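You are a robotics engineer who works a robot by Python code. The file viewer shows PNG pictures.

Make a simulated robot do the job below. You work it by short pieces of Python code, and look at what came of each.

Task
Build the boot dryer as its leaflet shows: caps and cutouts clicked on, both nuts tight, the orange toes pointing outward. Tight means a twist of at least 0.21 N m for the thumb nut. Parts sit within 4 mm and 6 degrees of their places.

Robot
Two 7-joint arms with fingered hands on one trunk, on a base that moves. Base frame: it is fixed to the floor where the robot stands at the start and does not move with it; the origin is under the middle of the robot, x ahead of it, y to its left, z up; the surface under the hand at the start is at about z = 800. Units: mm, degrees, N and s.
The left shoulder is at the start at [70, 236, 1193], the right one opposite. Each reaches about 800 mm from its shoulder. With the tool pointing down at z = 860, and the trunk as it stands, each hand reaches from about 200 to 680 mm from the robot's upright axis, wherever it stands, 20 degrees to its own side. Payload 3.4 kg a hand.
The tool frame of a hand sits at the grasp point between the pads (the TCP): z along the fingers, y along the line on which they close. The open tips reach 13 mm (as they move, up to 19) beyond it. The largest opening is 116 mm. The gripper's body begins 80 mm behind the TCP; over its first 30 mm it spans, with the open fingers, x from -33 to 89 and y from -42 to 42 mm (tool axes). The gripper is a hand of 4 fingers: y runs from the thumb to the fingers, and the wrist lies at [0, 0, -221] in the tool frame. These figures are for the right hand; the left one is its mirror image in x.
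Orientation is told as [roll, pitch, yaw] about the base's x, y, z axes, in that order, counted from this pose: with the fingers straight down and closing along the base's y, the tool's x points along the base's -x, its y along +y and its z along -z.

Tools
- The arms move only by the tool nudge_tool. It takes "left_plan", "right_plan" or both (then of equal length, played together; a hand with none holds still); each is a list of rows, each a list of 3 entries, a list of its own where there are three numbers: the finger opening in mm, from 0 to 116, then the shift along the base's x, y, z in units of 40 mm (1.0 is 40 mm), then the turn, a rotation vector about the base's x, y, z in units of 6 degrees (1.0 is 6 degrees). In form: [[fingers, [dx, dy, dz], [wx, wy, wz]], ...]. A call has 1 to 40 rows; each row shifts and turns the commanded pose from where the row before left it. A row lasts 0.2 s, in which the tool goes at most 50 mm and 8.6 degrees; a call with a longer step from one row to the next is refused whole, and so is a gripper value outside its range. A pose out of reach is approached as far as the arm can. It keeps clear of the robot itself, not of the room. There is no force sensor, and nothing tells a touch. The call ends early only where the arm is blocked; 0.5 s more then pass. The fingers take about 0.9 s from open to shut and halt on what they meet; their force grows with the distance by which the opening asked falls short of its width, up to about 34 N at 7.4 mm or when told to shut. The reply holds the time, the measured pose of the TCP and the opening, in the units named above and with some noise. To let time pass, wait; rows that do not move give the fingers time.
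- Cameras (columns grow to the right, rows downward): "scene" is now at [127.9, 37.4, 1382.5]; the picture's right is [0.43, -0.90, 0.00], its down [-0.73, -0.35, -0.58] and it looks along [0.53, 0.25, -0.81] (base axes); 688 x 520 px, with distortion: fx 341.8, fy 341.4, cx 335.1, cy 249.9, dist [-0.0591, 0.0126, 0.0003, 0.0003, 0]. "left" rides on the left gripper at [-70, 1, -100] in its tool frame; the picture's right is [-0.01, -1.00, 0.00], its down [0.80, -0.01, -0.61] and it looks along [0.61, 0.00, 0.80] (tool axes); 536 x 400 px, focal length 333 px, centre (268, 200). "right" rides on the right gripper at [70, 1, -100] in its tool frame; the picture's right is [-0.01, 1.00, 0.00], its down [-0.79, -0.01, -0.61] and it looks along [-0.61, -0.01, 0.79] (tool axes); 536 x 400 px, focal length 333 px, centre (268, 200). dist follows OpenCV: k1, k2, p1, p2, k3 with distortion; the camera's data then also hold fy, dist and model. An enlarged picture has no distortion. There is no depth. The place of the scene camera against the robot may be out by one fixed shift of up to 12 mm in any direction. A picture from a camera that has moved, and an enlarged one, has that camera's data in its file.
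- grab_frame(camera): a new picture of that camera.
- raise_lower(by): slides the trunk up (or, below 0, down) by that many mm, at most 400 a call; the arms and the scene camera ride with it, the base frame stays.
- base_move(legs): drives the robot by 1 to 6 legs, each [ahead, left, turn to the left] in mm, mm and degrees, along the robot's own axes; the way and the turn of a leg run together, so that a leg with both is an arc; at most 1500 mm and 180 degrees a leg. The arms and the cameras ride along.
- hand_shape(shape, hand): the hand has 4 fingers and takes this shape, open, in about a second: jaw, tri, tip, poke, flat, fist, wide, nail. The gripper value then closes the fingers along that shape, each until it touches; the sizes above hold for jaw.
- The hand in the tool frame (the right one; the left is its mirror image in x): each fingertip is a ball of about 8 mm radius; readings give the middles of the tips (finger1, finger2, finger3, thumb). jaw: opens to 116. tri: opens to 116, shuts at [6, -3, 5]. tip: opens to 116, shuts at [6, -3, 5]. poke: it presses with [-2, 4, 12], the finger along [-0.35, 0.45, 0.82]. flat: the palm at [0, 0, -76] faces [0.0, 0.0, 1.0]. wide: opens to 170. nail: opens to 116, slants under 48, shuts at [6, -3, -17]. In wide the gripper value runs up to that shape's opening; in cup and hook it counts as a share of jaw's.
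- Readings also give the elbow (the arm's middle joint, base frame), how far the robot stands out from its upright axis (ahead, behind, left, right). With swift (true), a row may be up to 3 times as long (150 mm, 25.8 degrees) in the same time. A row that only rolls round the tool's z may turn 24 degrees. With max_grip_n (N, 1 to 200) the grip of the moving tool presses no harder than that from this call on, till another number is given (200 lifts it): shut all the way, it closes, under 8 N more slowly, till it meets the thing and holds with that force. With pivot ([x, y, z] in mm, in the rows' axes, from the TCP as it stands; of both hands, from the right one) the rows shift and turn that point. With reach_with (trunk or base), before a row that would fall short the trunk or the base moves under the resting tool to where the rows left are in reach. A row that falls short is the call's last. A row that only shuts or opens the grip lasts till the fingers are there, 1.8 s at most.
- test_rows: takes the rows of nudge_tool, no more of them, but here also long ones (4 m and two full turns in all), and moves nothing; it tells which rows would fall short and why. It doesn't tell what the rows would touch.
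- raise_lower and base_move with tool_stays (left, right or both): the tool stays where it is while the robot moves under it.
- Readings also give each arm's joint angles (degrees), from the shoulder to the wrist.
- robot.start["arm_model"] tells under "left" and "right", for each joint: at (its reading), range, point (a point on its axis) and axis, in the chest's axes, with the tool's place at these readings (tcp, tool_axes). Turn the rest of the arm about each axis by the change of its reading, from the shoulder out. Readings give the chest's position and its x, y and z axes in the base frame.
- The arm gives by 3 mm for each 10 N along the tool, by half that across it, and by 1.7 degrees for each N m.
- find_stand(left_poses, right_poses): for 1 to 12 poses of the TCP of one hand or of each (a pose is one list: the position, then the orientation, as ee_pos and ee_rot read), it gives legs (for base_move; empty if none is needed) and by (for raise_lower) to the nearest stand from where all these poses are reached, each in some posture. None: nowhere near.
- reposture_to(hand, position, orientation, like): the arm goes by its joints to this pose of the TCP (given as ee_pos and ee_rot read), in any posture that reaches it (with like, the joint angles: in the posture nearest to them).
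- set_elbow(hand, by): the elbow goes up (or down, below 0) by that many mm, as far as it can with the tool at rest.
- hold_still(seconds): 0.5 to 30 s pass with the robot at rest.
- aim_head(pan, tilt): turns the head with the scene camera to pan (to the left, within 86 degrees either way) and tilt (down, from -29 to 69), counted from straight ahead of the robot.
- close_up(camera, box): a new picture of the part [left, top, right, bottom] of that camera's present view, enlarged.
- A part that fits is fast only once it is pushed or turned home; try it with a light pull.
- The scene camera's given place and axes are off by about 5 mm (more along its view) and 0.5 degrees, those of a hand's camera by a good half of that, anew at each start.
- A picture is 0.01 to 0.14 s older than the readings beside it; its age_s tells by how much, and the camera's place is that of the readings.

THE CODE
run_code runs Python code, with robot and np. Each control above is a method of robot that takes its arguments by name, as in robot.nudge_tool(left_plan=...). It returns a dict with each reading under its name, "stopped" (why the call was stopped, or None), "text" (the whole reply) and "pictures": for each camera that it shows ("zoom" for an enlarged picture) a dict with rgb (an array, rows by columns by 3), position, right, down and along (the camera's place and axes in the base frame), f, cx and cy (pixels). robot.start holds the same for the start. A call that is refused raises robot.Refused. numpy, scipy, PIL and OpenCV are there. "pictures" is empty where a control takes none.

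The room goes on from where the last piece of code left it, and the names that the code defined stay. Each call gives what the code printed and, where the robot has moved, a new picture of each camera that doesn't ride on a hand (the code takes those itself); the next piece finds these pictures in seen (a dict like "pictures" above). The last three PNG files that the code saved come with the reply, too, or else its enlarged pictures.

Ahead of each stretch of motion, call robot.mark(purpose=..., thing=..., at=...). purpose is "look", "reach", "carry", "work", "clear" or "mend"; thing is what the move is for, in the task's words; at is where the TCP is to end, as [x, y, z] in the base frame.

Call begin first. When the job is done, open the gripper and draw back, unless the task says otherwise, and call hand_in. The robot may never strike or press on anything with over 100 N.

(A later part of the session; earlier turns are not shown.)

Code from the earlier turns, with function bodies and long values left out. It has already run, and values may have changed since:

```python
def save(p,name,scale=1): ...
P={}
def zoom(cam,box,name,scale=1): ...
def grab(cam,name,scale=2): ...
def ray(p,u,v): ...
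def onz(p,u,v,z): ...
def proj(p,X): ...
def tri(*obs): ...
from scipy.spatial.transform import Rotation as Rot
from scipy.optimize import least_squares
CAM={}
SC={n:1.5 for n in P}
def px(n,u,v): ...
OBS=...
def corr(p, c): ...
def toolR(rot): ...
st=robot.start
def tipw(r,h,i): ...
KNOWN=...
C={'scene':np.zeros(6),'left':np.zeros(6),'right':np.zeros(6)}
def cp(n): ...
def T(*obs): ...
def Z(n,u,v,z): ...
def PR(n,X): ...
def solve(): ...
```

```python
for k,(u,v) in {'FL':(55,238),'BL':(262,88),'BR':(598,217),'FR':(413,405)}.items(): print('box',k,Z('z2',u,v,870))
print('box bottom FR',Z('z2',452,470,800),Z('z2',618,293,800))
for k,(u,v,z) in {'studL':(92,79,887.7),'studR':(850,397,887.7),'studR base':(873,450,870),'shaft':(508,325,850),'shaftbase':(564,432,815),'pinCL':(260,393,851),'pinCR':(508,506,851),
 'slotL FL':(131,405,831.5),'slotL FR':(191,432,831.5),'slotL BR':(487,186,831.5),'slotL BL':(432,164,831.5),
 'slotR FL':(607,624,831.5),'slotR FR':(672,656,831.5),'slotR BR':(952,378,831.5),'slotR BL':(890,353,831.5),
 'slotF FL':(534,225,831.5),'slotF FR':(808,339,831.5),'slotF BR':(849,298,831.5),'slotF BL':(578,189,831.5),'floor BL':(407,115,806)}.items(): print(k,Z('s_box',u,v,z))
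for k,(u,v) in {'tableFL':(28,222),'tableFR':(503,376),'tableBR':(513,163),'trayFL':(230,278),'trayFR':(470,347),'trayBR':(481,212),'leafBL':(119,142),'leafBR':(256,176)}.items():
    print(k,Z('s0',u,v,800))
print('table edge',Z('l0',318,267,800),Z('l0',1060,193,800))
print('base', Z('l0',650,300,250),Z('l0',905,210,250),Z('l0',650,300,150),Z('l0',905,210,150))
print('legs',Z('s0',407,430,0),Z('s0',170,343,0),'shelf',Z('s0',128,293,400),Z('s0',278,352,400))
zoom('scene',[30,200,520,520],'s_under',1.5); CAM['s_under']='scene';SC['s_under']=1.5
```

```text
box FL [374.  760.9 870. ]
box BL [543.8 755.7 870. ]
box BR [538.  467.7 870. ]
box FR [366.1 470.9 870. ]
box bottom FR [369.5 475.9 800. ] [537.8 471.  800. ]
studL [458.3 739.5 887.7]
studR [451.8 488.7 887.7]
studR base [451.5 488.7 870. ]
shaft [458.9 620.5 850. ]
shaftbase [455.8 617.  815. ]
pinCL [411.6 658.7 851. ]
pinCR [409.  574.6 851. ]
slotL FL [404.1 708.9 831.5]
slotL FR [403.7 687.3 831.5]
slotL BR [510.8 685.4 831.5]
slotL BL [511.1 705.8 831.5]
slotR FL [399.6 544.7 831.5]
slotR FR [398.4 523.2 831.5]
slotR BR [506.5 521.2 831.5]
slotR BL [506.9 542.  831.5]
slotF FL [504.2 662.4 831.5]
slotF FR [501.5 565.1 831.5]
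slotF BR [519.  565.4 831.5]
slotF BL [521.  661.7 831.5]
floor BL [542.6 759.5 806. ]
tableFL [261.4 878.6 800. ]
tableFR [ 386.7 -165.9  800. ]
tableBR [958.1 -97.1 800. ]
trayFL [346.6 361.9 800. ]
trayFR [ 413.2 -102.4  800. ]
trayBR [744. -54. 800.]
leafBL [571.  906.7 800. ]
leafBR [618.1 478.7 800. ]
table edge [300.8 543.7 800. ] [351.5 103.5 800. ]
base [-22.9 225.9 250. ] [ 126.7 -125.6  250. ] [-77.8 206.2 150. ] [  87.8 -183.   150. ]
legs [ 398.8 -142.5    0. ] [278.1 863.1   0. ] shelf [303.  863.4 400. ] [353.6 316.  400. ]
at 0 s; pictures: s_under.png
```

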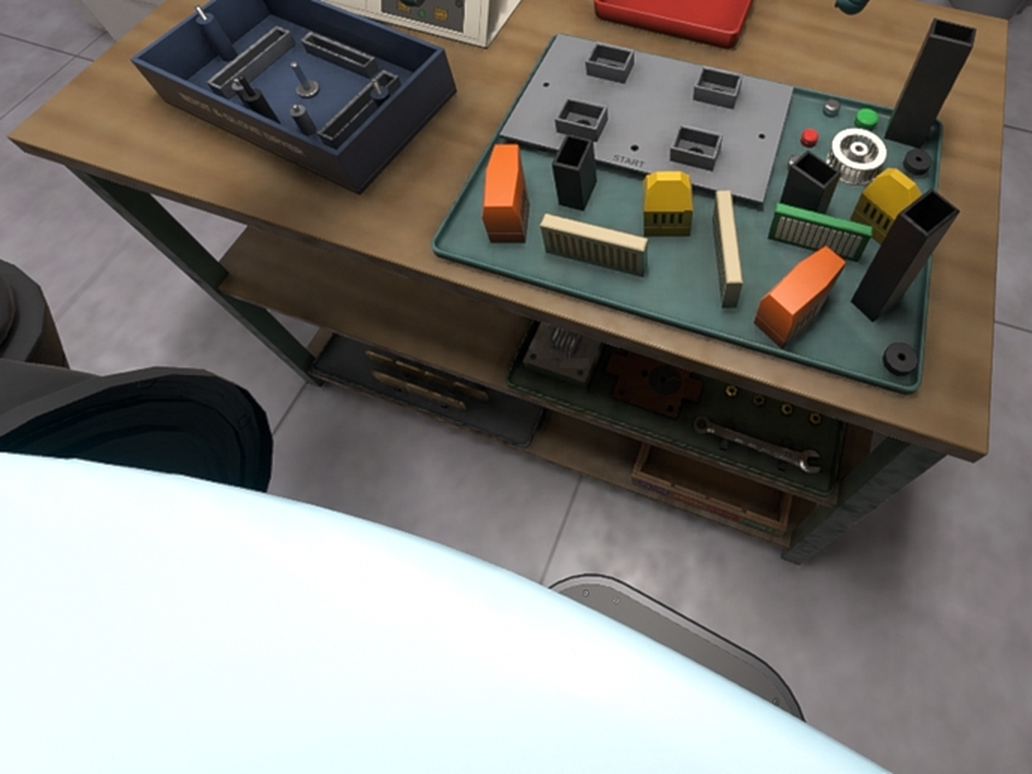

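```python
for z in (50,100,150,200,250):
    print(z,Z('s_under',630,580,z),Z('s_under',760,655,z),Z('s_under',560,580,z),Z('s_under',803,715,z),'| L',Z('l0',642,240,z),Z('l0',652,360,z),Z('l0',965,207,z))
for z in (100,150,200,400,450,500): print(z,Z('s_under',320,378,z),Z('s_under',780,540,z),'|',Z('s_under',222,292,z),Z('s_under',830,500,z))
for yaw in (0,90,-90):
  print(yaw,robot.find_stand(right_poses=[[628,19,830,0,0,yaw],[692,63,820,0,0,yaw],[455,615,850,0,0,yaw],[411,658,860,0,0,yaw]]))
```

```text
50 [239.1 106.3  50. ] [ 234.9 -132.2   50. ] [187.2 214.7  50. ] [ 190.6 -219.6   50. ] | L [-10.8 214.7  50. ] [-270.9  167.1   50. ] [  55.2 -343.4   50. ]
100 [234.8 103.3 100. ] [ 230.7 -126.2  100. ] [184.8 207.6 100. ] [ 188.1 -210.4  100. ] | L [ 11.3 223.3 100. ] [-237.3  177.7  100. ] [  74.4 -310.1  100. ]
150 [230.4 100.3 150. ] [ 226.5 -120.2  150. ] [182.4 200.6 150. ] [ 185.6 -201.1  150. ] | L [ 33.4 231.8 150. ] [-203.8  188.4  150. ] [  93.5 -276.9  150. ]
200 [226.1  97.4 200. ] [ 222.3 -114.3  200. ] [179.9 193.6 200. ] [ 183.  -191.9  200. ] | L [ 55.4 240.4 200. ] [-170.2  199.1  200. ] [ 112.7 -243.6  200. ]
250 [221.7  94.4 250. ] [ 218.1 -108.3  250. ] [177.5 186.5 250. ] [ 180.5 -182.6  250. ] | L [ 77.5 249.  250. ] [-136.6  209.8  250. ] [ 131.9 -210.4  250. ]
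100 [282. 799. 100.] [ 398.9 -101.   100. ] | [ 338.4 1110.7  100. ] [ 497.6 -159.6  100. ]
150 [275.8 768.9 150. ] [388.2 -96.  150. ] | [ 330.  1068.5  150. ] [ 483.  -152.3  150. ]
200 [269.6 738.8 200. ] [377.4 -91.  200. ] | [ 321.6 1026.3  200. ] [ 468.4 -145.   200. ]
400 [244.8 618.6 400. ] [334.4 -71.1 400. ] | [288.  857.5 400. ] [ 410. -116.  400.]
450 [238.6 588.5 450. ] [323.7 -66.1 450. ] | [279.6 815.3 450. ] [ 395.4 -108.7  450. ]
500 [232.4 558.5 500. ] [312.9 -61.1 500. ] | [271.2 773.1 500. ] [ 380.8 -101.4  500. ]
0 {'stopped': None, 'text': 'legs: [[75.0, 150.0, 0.0], [0.0, 0.0, 90.0]]\nby: 0.0', 'legs': [[75.0, 150.0, 0.0], [0.0, 0.0, 90.0]], 'by': 0.0, 'pictures': {}}
90 {'stopped': None, 'text': 'legs: [[75.0, 150.0, 0.0], [0.0, 0.0, 90.0]]\nby: 0.0', 'legs': [[75.0, 150.0, 0.0], [0.0, 0.0, 90.0]], 'by': 0.0, 'pictures': {}}
-90 {'stopped': None, 'text': 'legs: [[75.0, 150.0, 0.0], [0.0, 0.0, 90.0]]\nby: 0.0', 'legs': [[75.0, 150.0, 0.0], [0.0, 0.0, 90.0]], 'by': 0.0, 'pictures': {}}
at 0 s; pictures: scene
```

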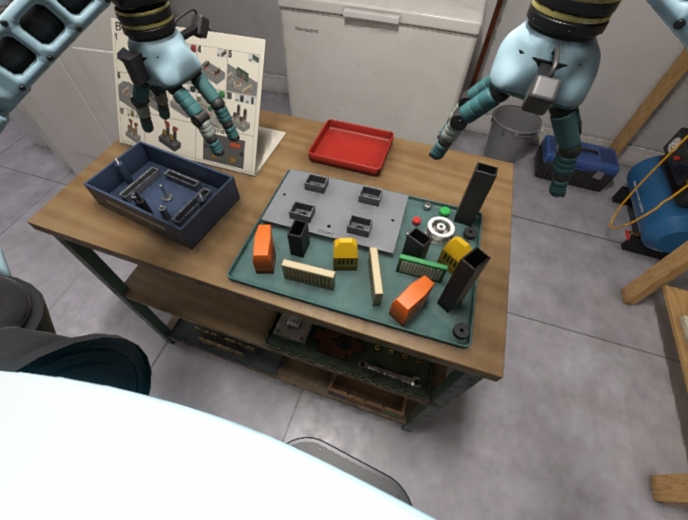

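```python
AM=robot.start['arm_model']
def rotm(a,t):
    a=np.asarray(a,float);a=a/np.linalg.norm(a);K=np.array([[0,-a[2],a[1]],[a[2],0,-a[0]],[-a[1],a[0],0]])
    return np.eye(3)+np.sin(t)*K+(1-np.cos(t))*K@K
def fk(h,q,full=False):
    m=AM[h];R=np.eye(3);t=np.zeros(3);pts=[];axs=[]
    for i in range(7):
        p=np.array(m['point'][i]);a=np.array(m['axis'][i])
        pts.append(R@p+t);axs.append(R@a)
        Ri=rotm(a,np.radians(q[i]-m['at'][i]))
        t=R@(p-Ri@p)+t;R=R@Ri
    X=R@np.array(m['tcp'])+t;Rt=R@np.array(m['tool_axes']).T
    return (X,Rt,np.array(pts),np.array(axs)) if full else (X,Rt)
def ik(h,X,Rt,q0,margin=3,it=60):
    lo,hi=np.array(AM[h]['range']).T;lo=lo+margin;hi=hi-margin
    q=np.clip(np.array(q0,float),lo,hi)
    for k in range(it):
        x,R,pts,axs=fk(h,q,True)
        e=np.concatenate([X-x,200*Rot.from_matrix(Rt@R.T).as_rotvec()])
        if np.linalg.norm(e)<0.3: break
        J=np.vstack([np.cross(axs,x-pts).T,200*axs.T])
        free=np.ones(7,bool)
        for _ in range(3):
            Jf=J*free; dq=np.degrees(Jf.T@np.linalg.solve(Jf@Jf.T+100*np.eye(6),e))
            bad=((q<=lo)&(dq<0))|((q>=hi)&(dq>0))
            if not bad.any(): break
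            free&=~bad
        dq*=min(1,15/max(1e-9,np.abs(dq).max()))
        q=np.clip(q+dq,lo,hi)
    return q,np.linalg.norm(e)
def chest(stand):
    x,y,hd,z=stand;R=rotm([0,0,1],np.radians(hd));return np.array([x,y,z])+R@np.array([5,2,0]),R
def reach(h,stand,pos,rot,q0=None):
    c,R=chest(stand);X=R.T@(np.array(pos,float)-c);Rt=R.T@toolR(rot)
    q,e=ik(h,X,Rt,q0 if q0 is not None else AM[h]['at'])
    return q,e
pts={'fan':(628,19,830),'cut1':(692,63,815),'nut1':(651,-42,818),'tall2':(692,-20,940),'nut2':(430,-80,818),'or1':(430,310,850),'shaft':(456,617,840),'shaftH':(456,617,960),'slotL':(457,697,850),'pinCL':(411,659,855),'studL':(458,739,885),'sockBL':(503,676,1080),'sockFL':(410,680,980)}
for stand in [(60,400,7,1193),(50,400,20,1193),(45,380,25,1193),(40,350,35,1193),(40,350,35,1130),(45,300,45,1193)]:
    print(stand)
    for h in ('right','left'):
        o=[]
        for k,p in pts.items():
            q,e=reach(h,stand,p,[0,0,stand[2]]); o.append(f"{k}:{e:.0f}")
        print('  ',h,' '.join(o))
```

```text
(60, 400, 7, 1193)
   right fan:0 cut1:0 nut1:0 tall2:0 nut2:0 or1:0 shaft:3 shaftH:0 slotL:68 pinCL:34 studL:113 sockBL:53 sockFL:49
   left fan:242 cut1:246 nut1:334 tall2:313 nut2:362 or1:0 shaft:0 shaftH:0 slotL:0 pinCL:0 studL:0 sockBL:0 sockFL:0
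(50, 400, 20, 1193)
   right fan:0 cut1:0 nut1:0 tall2:0 nut2:0 or1:0 shaft:0 shaftH:0 slotL:6 pinCL:0 studL:35 sockBL:1 sockFL:0
   left fan:359 cut1:349 nut1:418 tall2:388 nut2:286 or1:25 shaft:0 shaftH:0 slotL:0 pinCL:0 studL:0 sockBL:0 sockFL:0
(45, 380, 25, 1193)
   right fan:0 cut1:0 nut1:0 tall2:0 nut2:0 or1:0 shaft:0 shaftH:0 slotL:1 pinCL:0 studL:28 sockBL:0 sockFL:0
   left fan:368 cut1:370 nut1:428 tall2:398 nut2:285 or1:33 shaft:0 shaftH:0 slotL:0 pinCL:0 studL:0 sockBL:0 sockFL:0
(40, 350, 35, 1193)
   right fan:0 cut1:0 nut1:0 tall2:0 nut2:0 or1:0 shaft:0 shaftH:0 slotL:0 pinCL:0 studL:10 sockBL:0 sockFL:0
   left fan:403 cut1:374 nut1:472 tall2:406 nut2:281 or1:54 shaft:0 shaftH:0 slotL:0 pinCL:0 studL:0 sockBL:0 sockFL:0
(40, 350, 35, 1130)
   right fan:0 cut1:0 nut1:0 tall2:0 nut2:0 or1:10 shaft:0 shaftH:0 slotL:0 pinCL:0 studL:6 sockBL:0 sockFL:0
   left fan:381 cut1:376 nut1:438 tall2:395 nut2:286 or1:62 shaft:0 shaftH:0 slotL:0 pinCL:0 studL:0 sockBL:0 sockFL:0
(45, 300, 45, 1193)
   right fan:0 cut1:0 nut1:0 tall2:0 nut2:0 or1:4 shaft:0 shaftH:0 slotL:0 pinCL:0 studL:21 sockBL:0 sockFL:0
   left fan:311 cut1:422 nut1:361 tall2:472 nut2:253 or1:61 shaft:0 shaftH:0 slotL:0 pinCL:0 studL:0 sockBL:62 sockFL:0
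at 0 s; pictures: none, as the robot has not moved
```

```python
def shoulder(h,stand):
    c,R=chest(stand);return c+R@np.array(AM[h]['point'][1])
outline=np.array([(232,-120),(232,120),(215,-170),(215,170),(186,-205),(186,205),(120,-245),(120,245)],float)
nrm=np.array([np.cos(np.radians(6.85)),np.sin(np.radians(6.85))]);p0=np.array([398,-142.])
def xmax(y,hd,clear=25):
    R=rotm([0,0,1],np.radians(hd))[:2,:2]
    m=max((R@o)@nrm for o in outline)
    return (p0@nrm-clear-m-y*nrm[1])/nrm[0]
for hd in (20,26,32):
  for y in (400,440,480):
    for z in (1193,1130):
      stand=(xmax(y,hd),y,hd,z);o=[]
      for k,p in pts.items():
        q,e=reach('right',stand,p,[0,0,hd]); o.append(f"{k}:{e:.0f}/{q[3]:.0f}/{q[1]:.0f}")
      print(np.round(stand),' '.join(o))
```

```text
[  53.  400.   20. 1193.] fan:0/78/82 cut1:0/57/64 nut1:0/57/75 tall2:0/54/72 nut2:0/106/118 or1:0/134/68 shaft:0/71/1 shaftH:0/77/2 slotL:6/40/-20 pinCL:0/66/-9 studL:35/43/-20 sockBL:1/32/-20 sockFL:0/64/-13
[  53.  400.   20. 1130.] fan:0/83/86 cut1:0/64/68 nut1:0/64/81 tall2:0/54/72 nut2:0/111/126 or1:0/138/70 shaft:0/76/2 shaftH:0/76/1 slotL:1/42/-20 pinCL:0/70/-8 studL:32/42/-20 sockBL:10/29/-20 sockFL:0/61/-15
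[  48.  440.   20. 1193.] fan:0/70/82 cut1:0/48/63 nut1:0/43/71 tall2:0/40/68 nut2:0/97/116 or1:0/136/77 shaft:0/82/10 shaftH:0/88/11 slotL:0/56/-10 pinCL:0/79/1 studL:5/41/-20 sockBL:0/53/-7 sockFL:0/77/-4
[  48.  440.   20. 1130.] fan:0/75/86 cut1:0/56/68 nut1:0/52/78 tall2:0/40/68 nut2:0/102/124 or1:0/141/80 shaft:0/86/11 shaftH:0/87/9 slotL:0/61/-8 pinCL:0/83/1 studL:1/42/-20 sockBL:0/43/-12 sockFL:0/75/-5
[  43.  480.   20. 1193.] fan:0/60/80 cut1:0/34/59 nut1:3/11/58 tall2:5/16/58 nut2:0/86/114 or1:0/136/86 shaft:0/91/18 shaftH:0/97/19 slotL:0/70/1 pinCL:0/89/9 studL:0/57/-9 sockBL:0/67/3 sockFL:0/89/5
[  43.  480.   20. 1130.] fan:0/66/85 cut1:0/45/66 nut1:0/33/71 tall2:5/7/55 nut2:0/92/122 or1:1/141/90 shaft:0/95/19 shaftH:0/96/17 slotL:0/74/2 pinCL:0/93/10 studL:0/60/-9 sockBL:0/59/-0 sockFL:0/87/3
[  47.  400.   26. 1193.] fan:0/80/91 cut1:0/61/74 nut1:0/59/84 tall2:0/57/82 nut2:0/104/125 or1:0/138/78 shaft:0/79/10 shaftH:0/85/11 slotL:0/49/-10 pinCL:0/74/1 studL:8/35/-20 sockBL:0/48/-7 sockFL:0/72/-4
[  47.  400.   26. 1130.] fan:0/85/96 cut1:0/68/79 nut1:0/66/90 tall2:0/57/82 nut2:0/110/134 or1:5/141/80 shaft:0/83/11 shaftH:0/84/10 slotL:0/55/-8 pinCL:0/78/1 studL:5/36/-20 sockBL:0/36/-12 sockFL:0/70/-5
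[  42.  440.   26. 1193.] fan:0/71/90 cut1:0/52/73 nut1:0/45/80 tall2:0/43/78 nut2:0/95/123 or1:0/139/87 shaft:0/89/19 shaftH:0/95/20 slotL:0/65/1 pinCL:0/86/9 studL:0/50/-10 sockBL:0/64/4 sockFL:0/85/5
[  42.  440.   26. 1130.] fan:0/77/96 cut1:0/60/78 nut1:0/53/87 tall2:0/43/78 nut2:0/100/132 or1:10/141/90 shaft:0/93/20 shaftH:0/94/18 slotL:0/70/2 pinCL:0/90/10 studL:0/54/-9 sockBL:0/56/0 sockFL:0/83/4
[  37.  480.   26. 1193.] fan:0/61/88 cut1:0/39/69 nut1:1/11/66 tall2:2/11/65 nut2:0/84/121 or1:0/139/97 shaft:0/97/27 shaftH:0/103/28 slotL:0/78/10 pinCL:0/96/18 studL:0/66/1 sockBL:0/75/13 sockFL:0/95/14
[  37.  480.   26. 1130.] fan:0/67/94 cut1:0/49/76 nut1:0/34/80 tall2:2/11/65 nut2:0/90/129 or1:11/141/100 shaft:0/101/28 shaftH:0/102/26 slotL:0/82/11 pinCL:0/99/18 studL:0/69/2 sockBL:0/68/10 sockFL:0/93/12
[  39.  400.   32. 1193.] fan:0/80/98 cut1:0/63/82 nut1:0/58/91 tall2:0/57/91 nut2:0/102/132 or1:0/141/88 shaft:0/86/20 shaftH:0/92/21 slotL:0/60/1 pinCL:0/82/10 studL:0/42/-11 sockBL:0/59/5 sockFL:0/80/6
[  39.  400.   32. 1130.] fan:0/85/104 cut1:0/69/88 nut1:0/65/98 tall2:0/57/91 nut2:0/107/141 or1:16/141/89 shaft:0/90/21 shaftH:0/91/20 slotL:0/65/3 pinCL:0/85/11 studL:0/46/-9 sockBL:0/51/1 sockFL:0/78/5
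[  34.  440.   32. 1193.] fan:0/71/97 cut1:0/53/81 nut1:0/43/86 tall2:0/42/86 nut2:0/92/131 or1:3/141/97 shaft:0/95/28 shaftH:0/101/29 slotL:0/74/11 pinCL:0/92/19 studL:0/61/2 sockBL:0/72/14 sockFL:0/91/15
[  34.  440.   32. 1130.] fan:0/76/103 cut1:0/61/87 nut1:0/52/94 tall2:0/42/86 nut2:0/97/138 or1:19/141/100 shaft:0/99/29 shaftH:0/100/28 slotL:0/78/12 pinCL:0/96/19 studL:0/64/3 sockBL:0/65/11 sockFL:0/90/13
[  29.  480.   32. 1193.] fan:0/60/95 cut1:0/39/77 nut1:4/9/71 tall2:4/12/73 nut2:0/81/128 or1:1/141/107 shaft:0/103/36 shaftH:0/109/37 slotL:0/85/20 pinCL:0/102/27 studL:0/75/12 sockBL:0/83/22 sockFL:0/101/23
[  29.  480.   32. 1130.] fan:0/66/101 cut1:0/49/85 nut1:0/30/85 tall2:4/11/73 nut2:0/86/135 or1:17/141/111 shaft:0/107/37 shaftH:0/108/36 slotL:0/89/21 pinCL:0/105/27 studL:0/77/12 sockBL:0/76/21 sockFL:0/99/21
at 0 s; pictures: none, as the robot has not moved
```

```python
def Zm(cam,box,name,scale=1.5):
    p=zoom(cam,box,name,scale);CAM[name]=cam;SC[name]=scale;return p
def G(cam,name,scale=2):
    p=grab(cam,name,scale);CAM[name]=cam;SC[name]=scale;return p
Zm('scene',[0,0,260,330],'s_leftroom')
G('scene','s1',1.5)
for uv in [(20,130),(75,180),(0,230),(0,150),(10,270)]: print(uv,Z('s0',*uv,0))
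for X in [(239,991,1083),(239,1070,1083),(239,1070,0),(0,1020,0),(239,1070,800),(40,700,0)]: print(X,PR('s0',X))
for uv in [(300,490),(330,560),(290,600),(200,330),(240,540)]: print('l0',uv,Z('l0',*uv,0))
```

```text
(20, 130) [ 986.1 2889.2    0. ]
(75, 180) [ 800.6 2079.2    0. ]
(0, 230) [ 344.  2139.7    0. ]
(0, 150) [ 781.8 2809.3    0. ]
(10, 270) [ 202.9 1844.9    0. ]
(239, 991, 1083) [-145.   102.6]
(239, 1070, 1083) [-169.7   91.6]
(239, 1070, 0) [127.5 330.2]
(0, 1020, 0) [ 93.7 386.2]
(239, 1070, 800) [-28.5 202.7]
(40, 700, 0) [161.8 416.1]
l0 (300, 490) [-700.7  987.6    0. ]
l0 (330, 560) [-968.9  961.3    0. ]
l0 (290, 600) [-1148.7  1109.2     0. ]
l0 (200, 330) [-238.  1097.9    0. ]
l0 (240, 540) [-888.9 1185.7    0. ]
at 0 s; pictures: s_leftroom.png, s1.png
```

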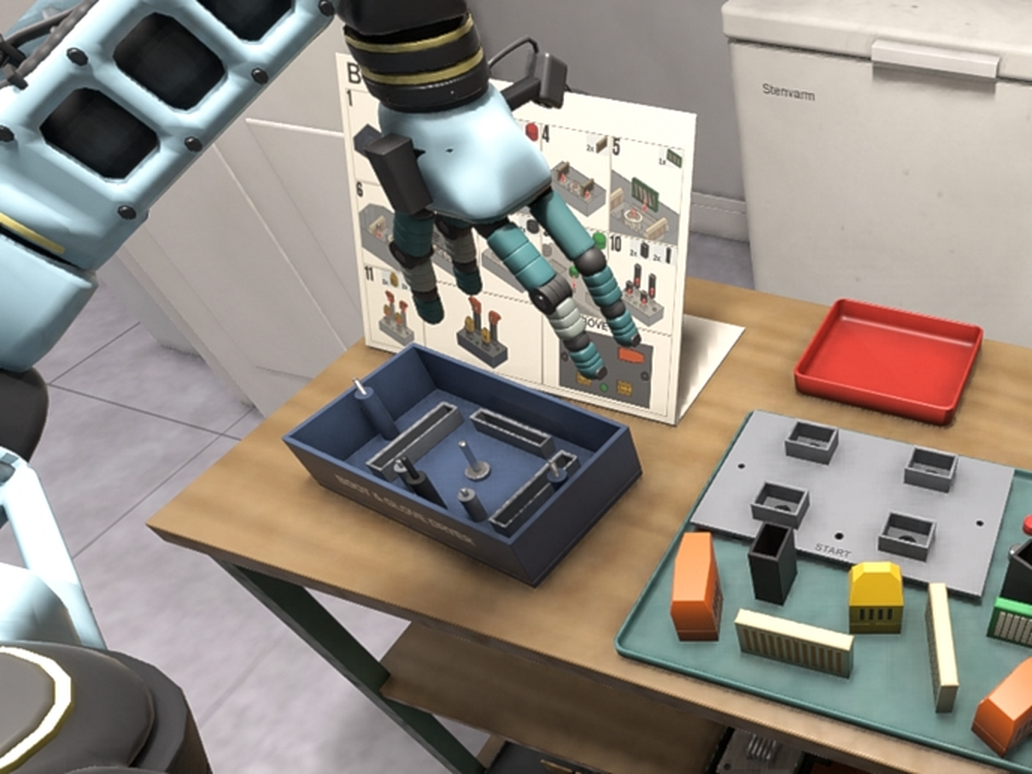

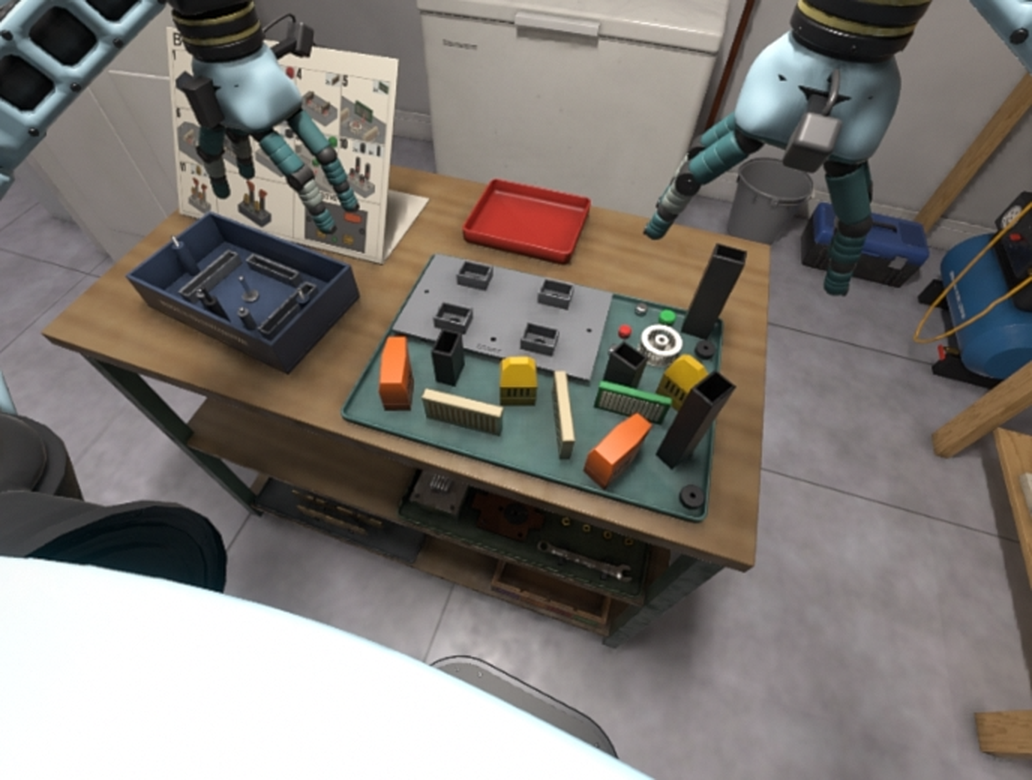

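```python
robot.mark(purpose='reach',thing='stand between the parts tray and the dryer base',at=[475,-9,1139])
r=robot.base_move(legs=[[40,440,0],[0,0,26]],tool_stays='right')
print(r['text'])
```

```text
t: 10.3
left_ee_pos: [426.1, 875.9, 1083.1]
left_ee_rot: [-0.2, 0.1, 4.7]
left_gripper_width: 115.8
left_shape: jaw
left_fingertips: [[-19.1, 66.2, 4.7], [19.5, 67.3, 5.6], [18.9, -67.1, 5.2], [-18.8, -66.2, 5.2]]
left_joint angles: [64.7, 75.8, -41.1, 103.1, 89.5, -114.9, 114.7]
left_elbow: [153.5, 941.2, 1178.9]
right_ee_pos: [473.7, -11.1, 1141.2]
right_ee_rot: [0.0, 0.0, -0.1]
right_gripper_width: 115.9
right_shape: jaw
right_fingertips: [[19.0, 65.9, 5.9], [-19.3, 66.2, 4.8], [-18.7, -65.7, 4.9], [18.7, -65.4, 5.4]]
right_joint angles: [130.8, 83.1, -104.7, 93.3, 96.5, -115.4, -74.2]
right_elbow: [203.0, -59.5, 1229.8]
trunk travel left (down, up): [-701.0, 239.0]
robot x, y, heading: [36.7, 434.6, 4.6]
stands out: [517.0, 263.0, 563.0, 560.0]
chest position: [42.8, 433.8, 1195.5]
chest axes: [[0.9966, 0.0823, -0.0019], [-0.0823, 0.9966, 0.0003], [0.0019, -0.0001, 1.0]]
head pan, tilt: [25.5, 54.2]
cut short: leg 2
at 10 s; pictures: scene
```

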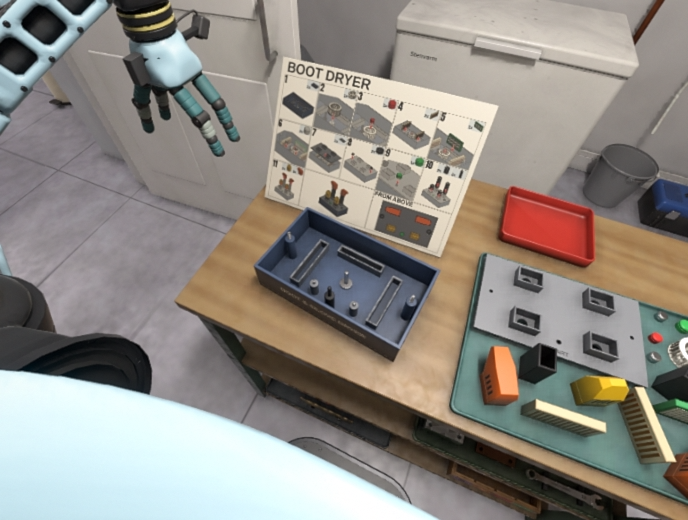

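```python
print(r['stopped'])
Zm('scene',[270,55,400,150],'lf1')
Zm('scene',[375,80,500,175],'lf2')
Zm('scene',[262,120,390,222],'lf3')
```

```text
None
at 10 s; pictures: lf1.png, lf2.png, lf3.png
```

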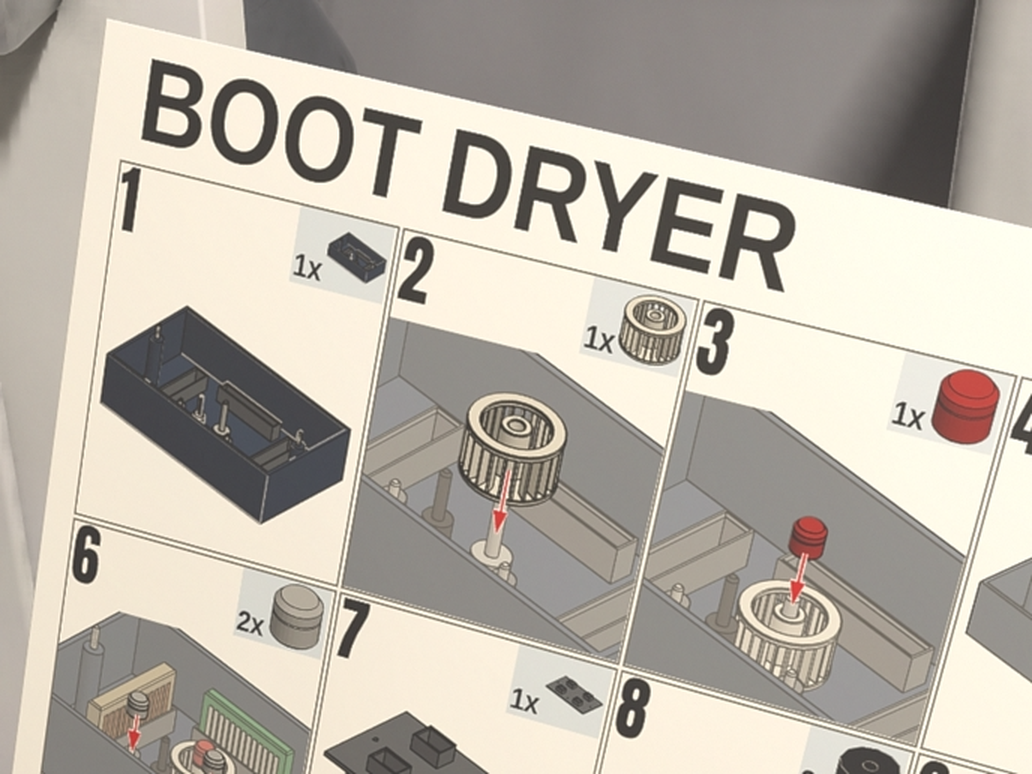

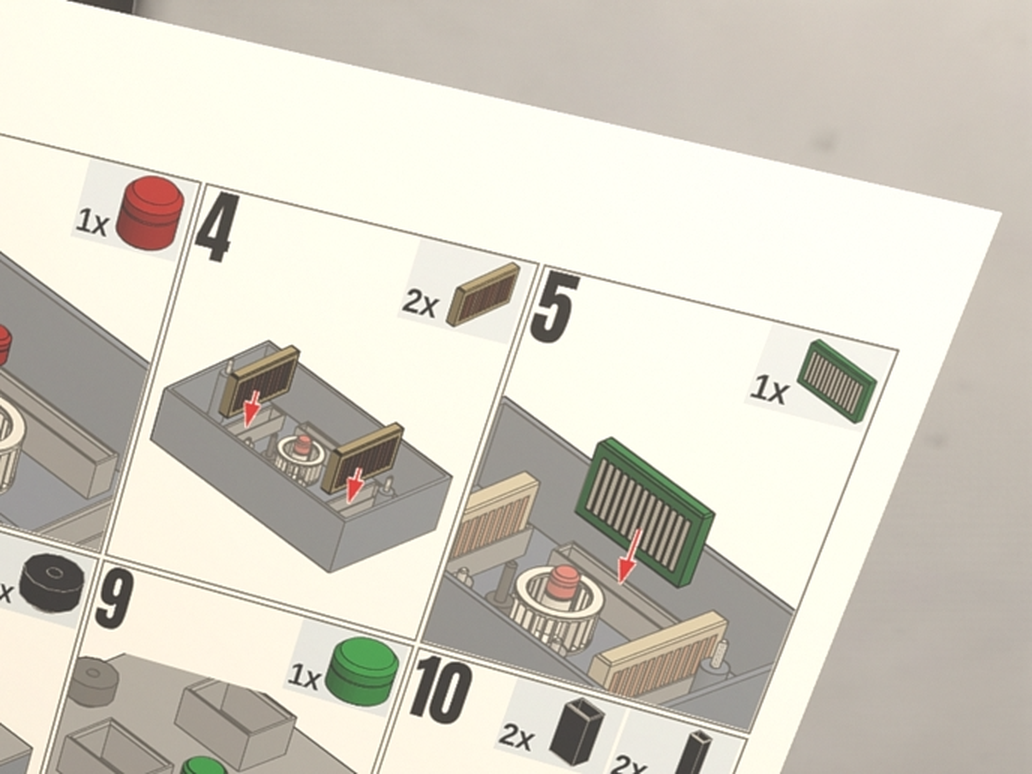

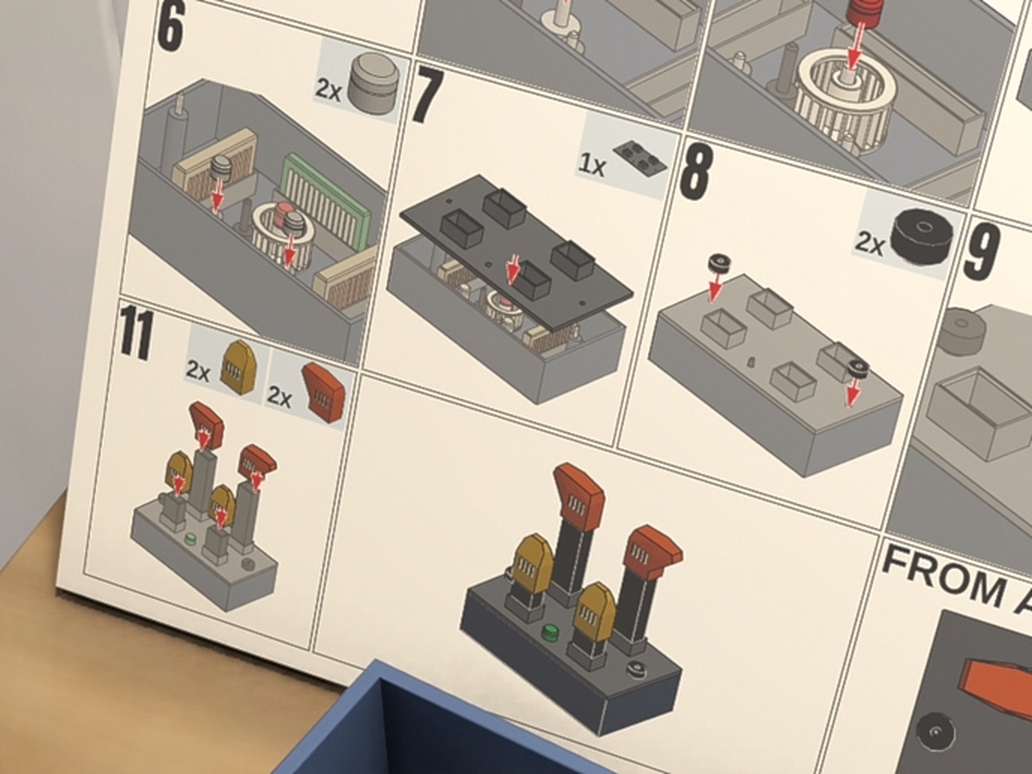

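```python
Zm('scene',[360,140,480,255],'lf4')
Zm('scene',[245,200,450,365],'s2_box')
Zm('scene',[275,230,420,335],'s2_boxin')
```

```text
at 10 s; pictures: lf4.png, s2_box.png, s2_boxin.png
```

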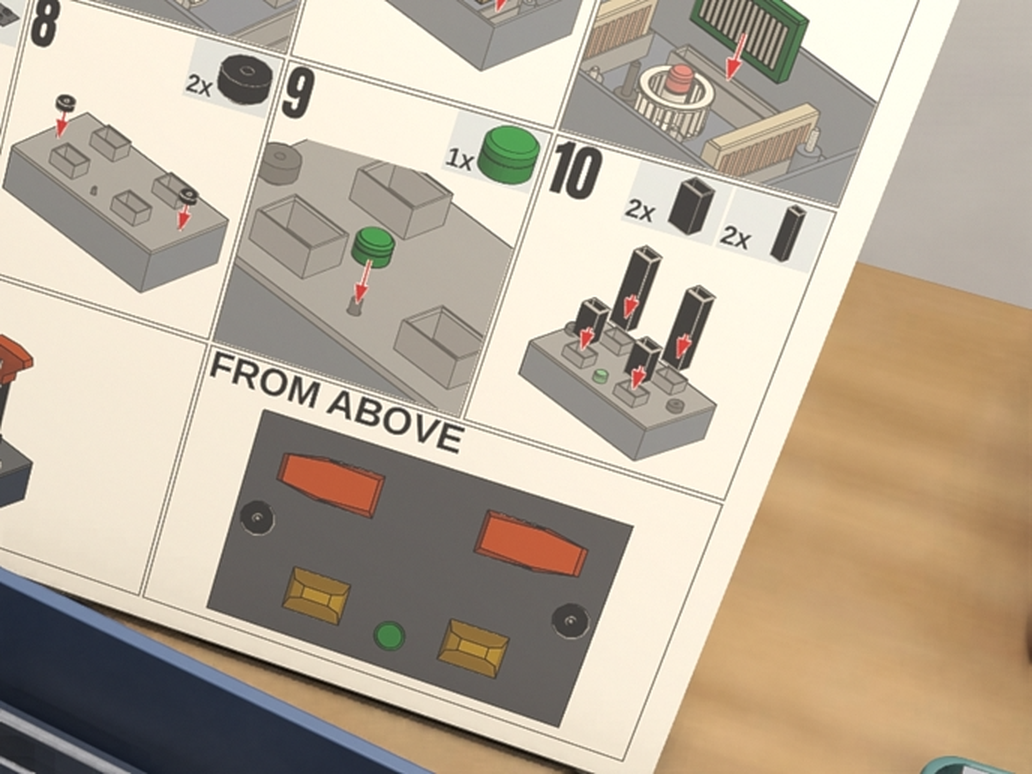

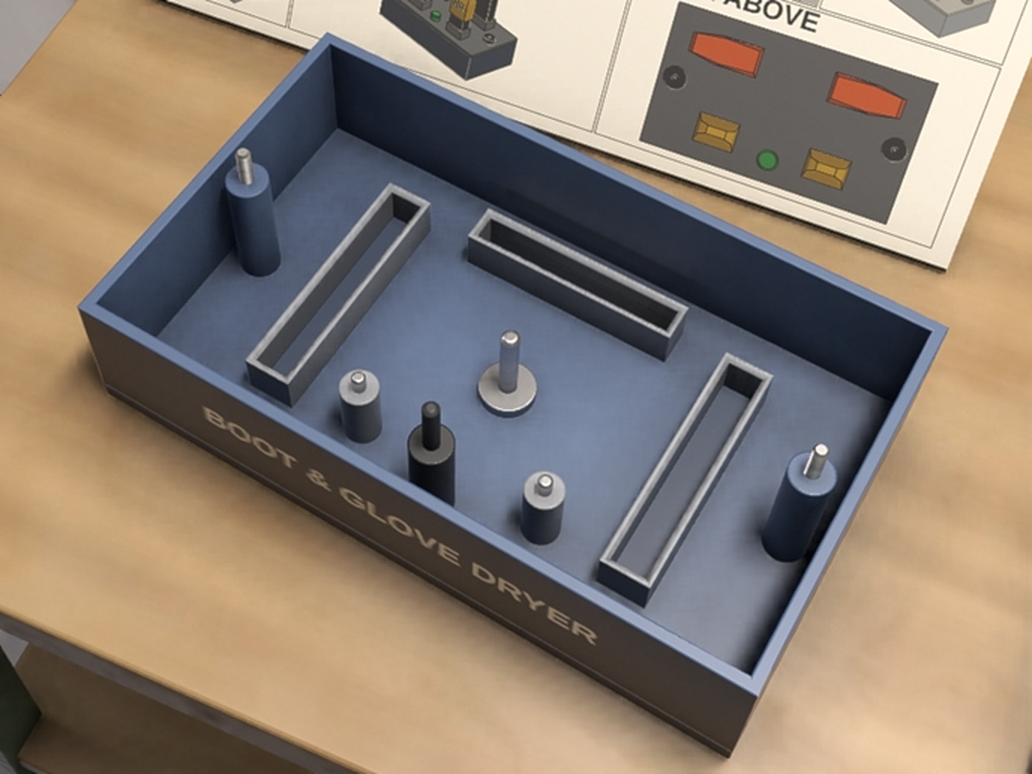

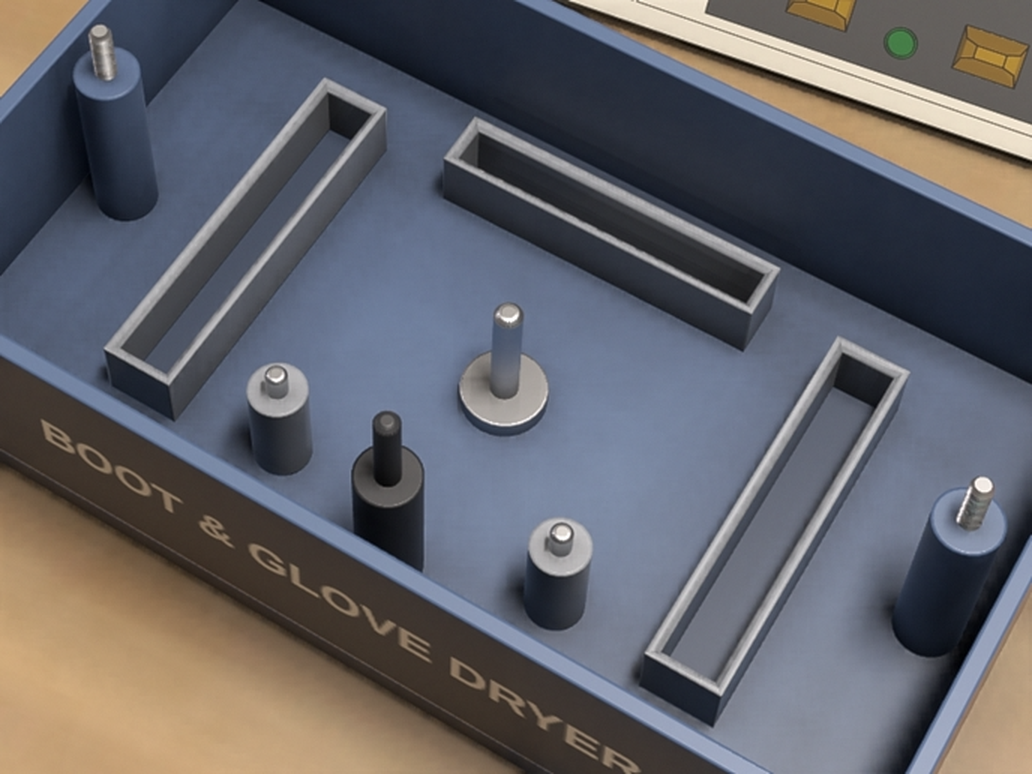

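```python
OBS['pinCR'].append(('s2_boxin',561,531))
OBS['pinS'].append(('s2_boxin',387,421))
OBS['studR'].append(('s2_boxin',982,485))
OBS['slotR_FL'].append(('s2_boxin',644,652))
OBS['slotR_FR'].append(('s2_boxin',721,695))
OBS['boxFR'].append(('s2_box',758,696))
OBS.update({
'studL':[('s_box',92,79),('s2_boxin',100,32)],
'shaft':[('s_box',508,325),('s2_boxin',508,313)],
'pinCL':[('s_box',260,393),('s2_boxin',275,374)],
'slotL_FL':[('s_box',131,405),('s2_boxin',104,349)],
'slotL_FR':[('s_box',191,432),('s2_boxin',170,385)],
'slotL_BR':[('s_box',487,186),('s2_boxin',386,110)],
'slotL_BL':[('s_box',432,164),('s2_boxin',326,78)],
'slotR_BR':[('s_box',952,378),('s2_boxin',909,373)],
'slotR_BL':[('s_box',890,353),('s2_boxin',839,337)],
'slotF_FL':[('s_box',534,225),('s2_boxin',443,157)],
'slotF_FR':[('s_box',808,339),('s2_boxin',751,313)],
'slotF_BR':[('s_box',849,298),('s2_boxin',780,269)],
'slotF_BL':[('s_box',578,189),('s2_boxin',475,118)],
'boxFL':[('z2',55,238),('s2_box',79,306)],
'boxBL':[('z2',262,88),('s2_box',328,32)],
'boxBR':[('z2',598,217),('s2_box',949,328)],
'floorBL':[('s_box',407,115),('s2_box',337,127)],
'collar':[('s_box',564,429),('s2_boxin',504,388)],
'postCR':[('s_box',521,526),('s2_boxin',560,547)],
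'postS':[('s_box',326,459),('s2_boxin',388,475)],
'postR':[('s_box',873,450),('s2_boxin',968,521)],
'postL':[('s_box',126,132),('s2_boxin',107,73)],
})
solve()
for k,ob in OBS.items():
    if any(o[0].startswith('s2') for o in ob): print(k,T(*ob))
Zm('scene',[440,240,688,470],'s2_tray')
Zm('scene',[560,280,688,440],'s2_tray2')
G('right','r1')
```

```text
{'scene': [6.07, 5.46, -7.22, -0.33, 0.36, -0.25], 'left': [-0.33, 0.09, 3.42, -0.02, -0.13, 0.15], 'right': [2.7, -3.1, 0.81, 0.06, -0.06, -0.3]} 19.04853545100275
pinCR (array([409.2, 574.4, 850. ]), [0.2, 0.1, 0.1])
pinS (array([397.5, 616.8, 884.4]), [0.2, 0.1, 0.2])
studR (array([451.8, 488.7, 886.8]), [0.0, 0.1, 0.1])
slotR_FL (array([399.5, 544.7, 830.7]), [0.2, 0.2, 0.3])
slotR_FR (array([398.9, 523.6, 830.3]), [0.4, 0.1, 0.4])
boxFR (array([366.5, 472.1, 869.3]), [0.1, 0.3, 0.3])
studL (array([459.7, 742. , 884.5]), [0.0, 0.0])
shaft (array([455.8, 615.2, 853.4]), [0.2, 0.2])
pinCL (array([411.6, 658.7, 849.7]), [0.1, 0.1])
slotL_FL (array([404.2, 709. , 830. ]), [0.1, 0.1])
slotL_FR (array([404. , 687.8, 829.7]), [0.0, 0.0])
slotL_BR (array([510.5, 684.7, 830.4]), [0.2, 0.2])
slotL_BL (array([511.4, 705.6, 830.1]), [0.1, 0.1])
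slotR_BR (array([506. , 520.5, 830.9]), [0.2, 0.2])
slotR_BL (array([506.5, 541.1, 831. ]), [0.0, 0.0])
slotF_FL (array([504.5, 662.6, 829.8]), [0.0, 0.0])
slotF_FR (array([501.6, 564.9, 830.3]), [0.1, 0.1])
slotF_BR (array([518.1, 564. , 831.3]), [0.2, 0.2])
slotF_BL (array([521. , 661.5, 830. ]), [0.1, 0.1])
boxFL (array([375. , 762.8, 867.4]), [0.2, 0.2])
boxBL (array([545.7, 758.2, 866.6]), [0.1, 0.1])
boxBR (array([537. , 467.1, 869.2]), [0.7, 0.7])
floorBL (array([539.8, 753.6, 809. ]), [0.3, 0.3])
collar (array([454.8, 614.5, 816.8]), [0.1, 0.1])
postCR (array([408.7, 573.9, 843.1]), [0.1, 0.1])
postS (array([396.9, 616.4, 859.1]), [0.1, 0.1])
postR (array([451.6, 488.6, 869.1]), [0.1, 0.1])
postL (array([459.3, 741.5, 867.5]), [0.0, 0.0])
at 10 s; pictures: s2_tray.png, s2_tray2.png, r1.png
```

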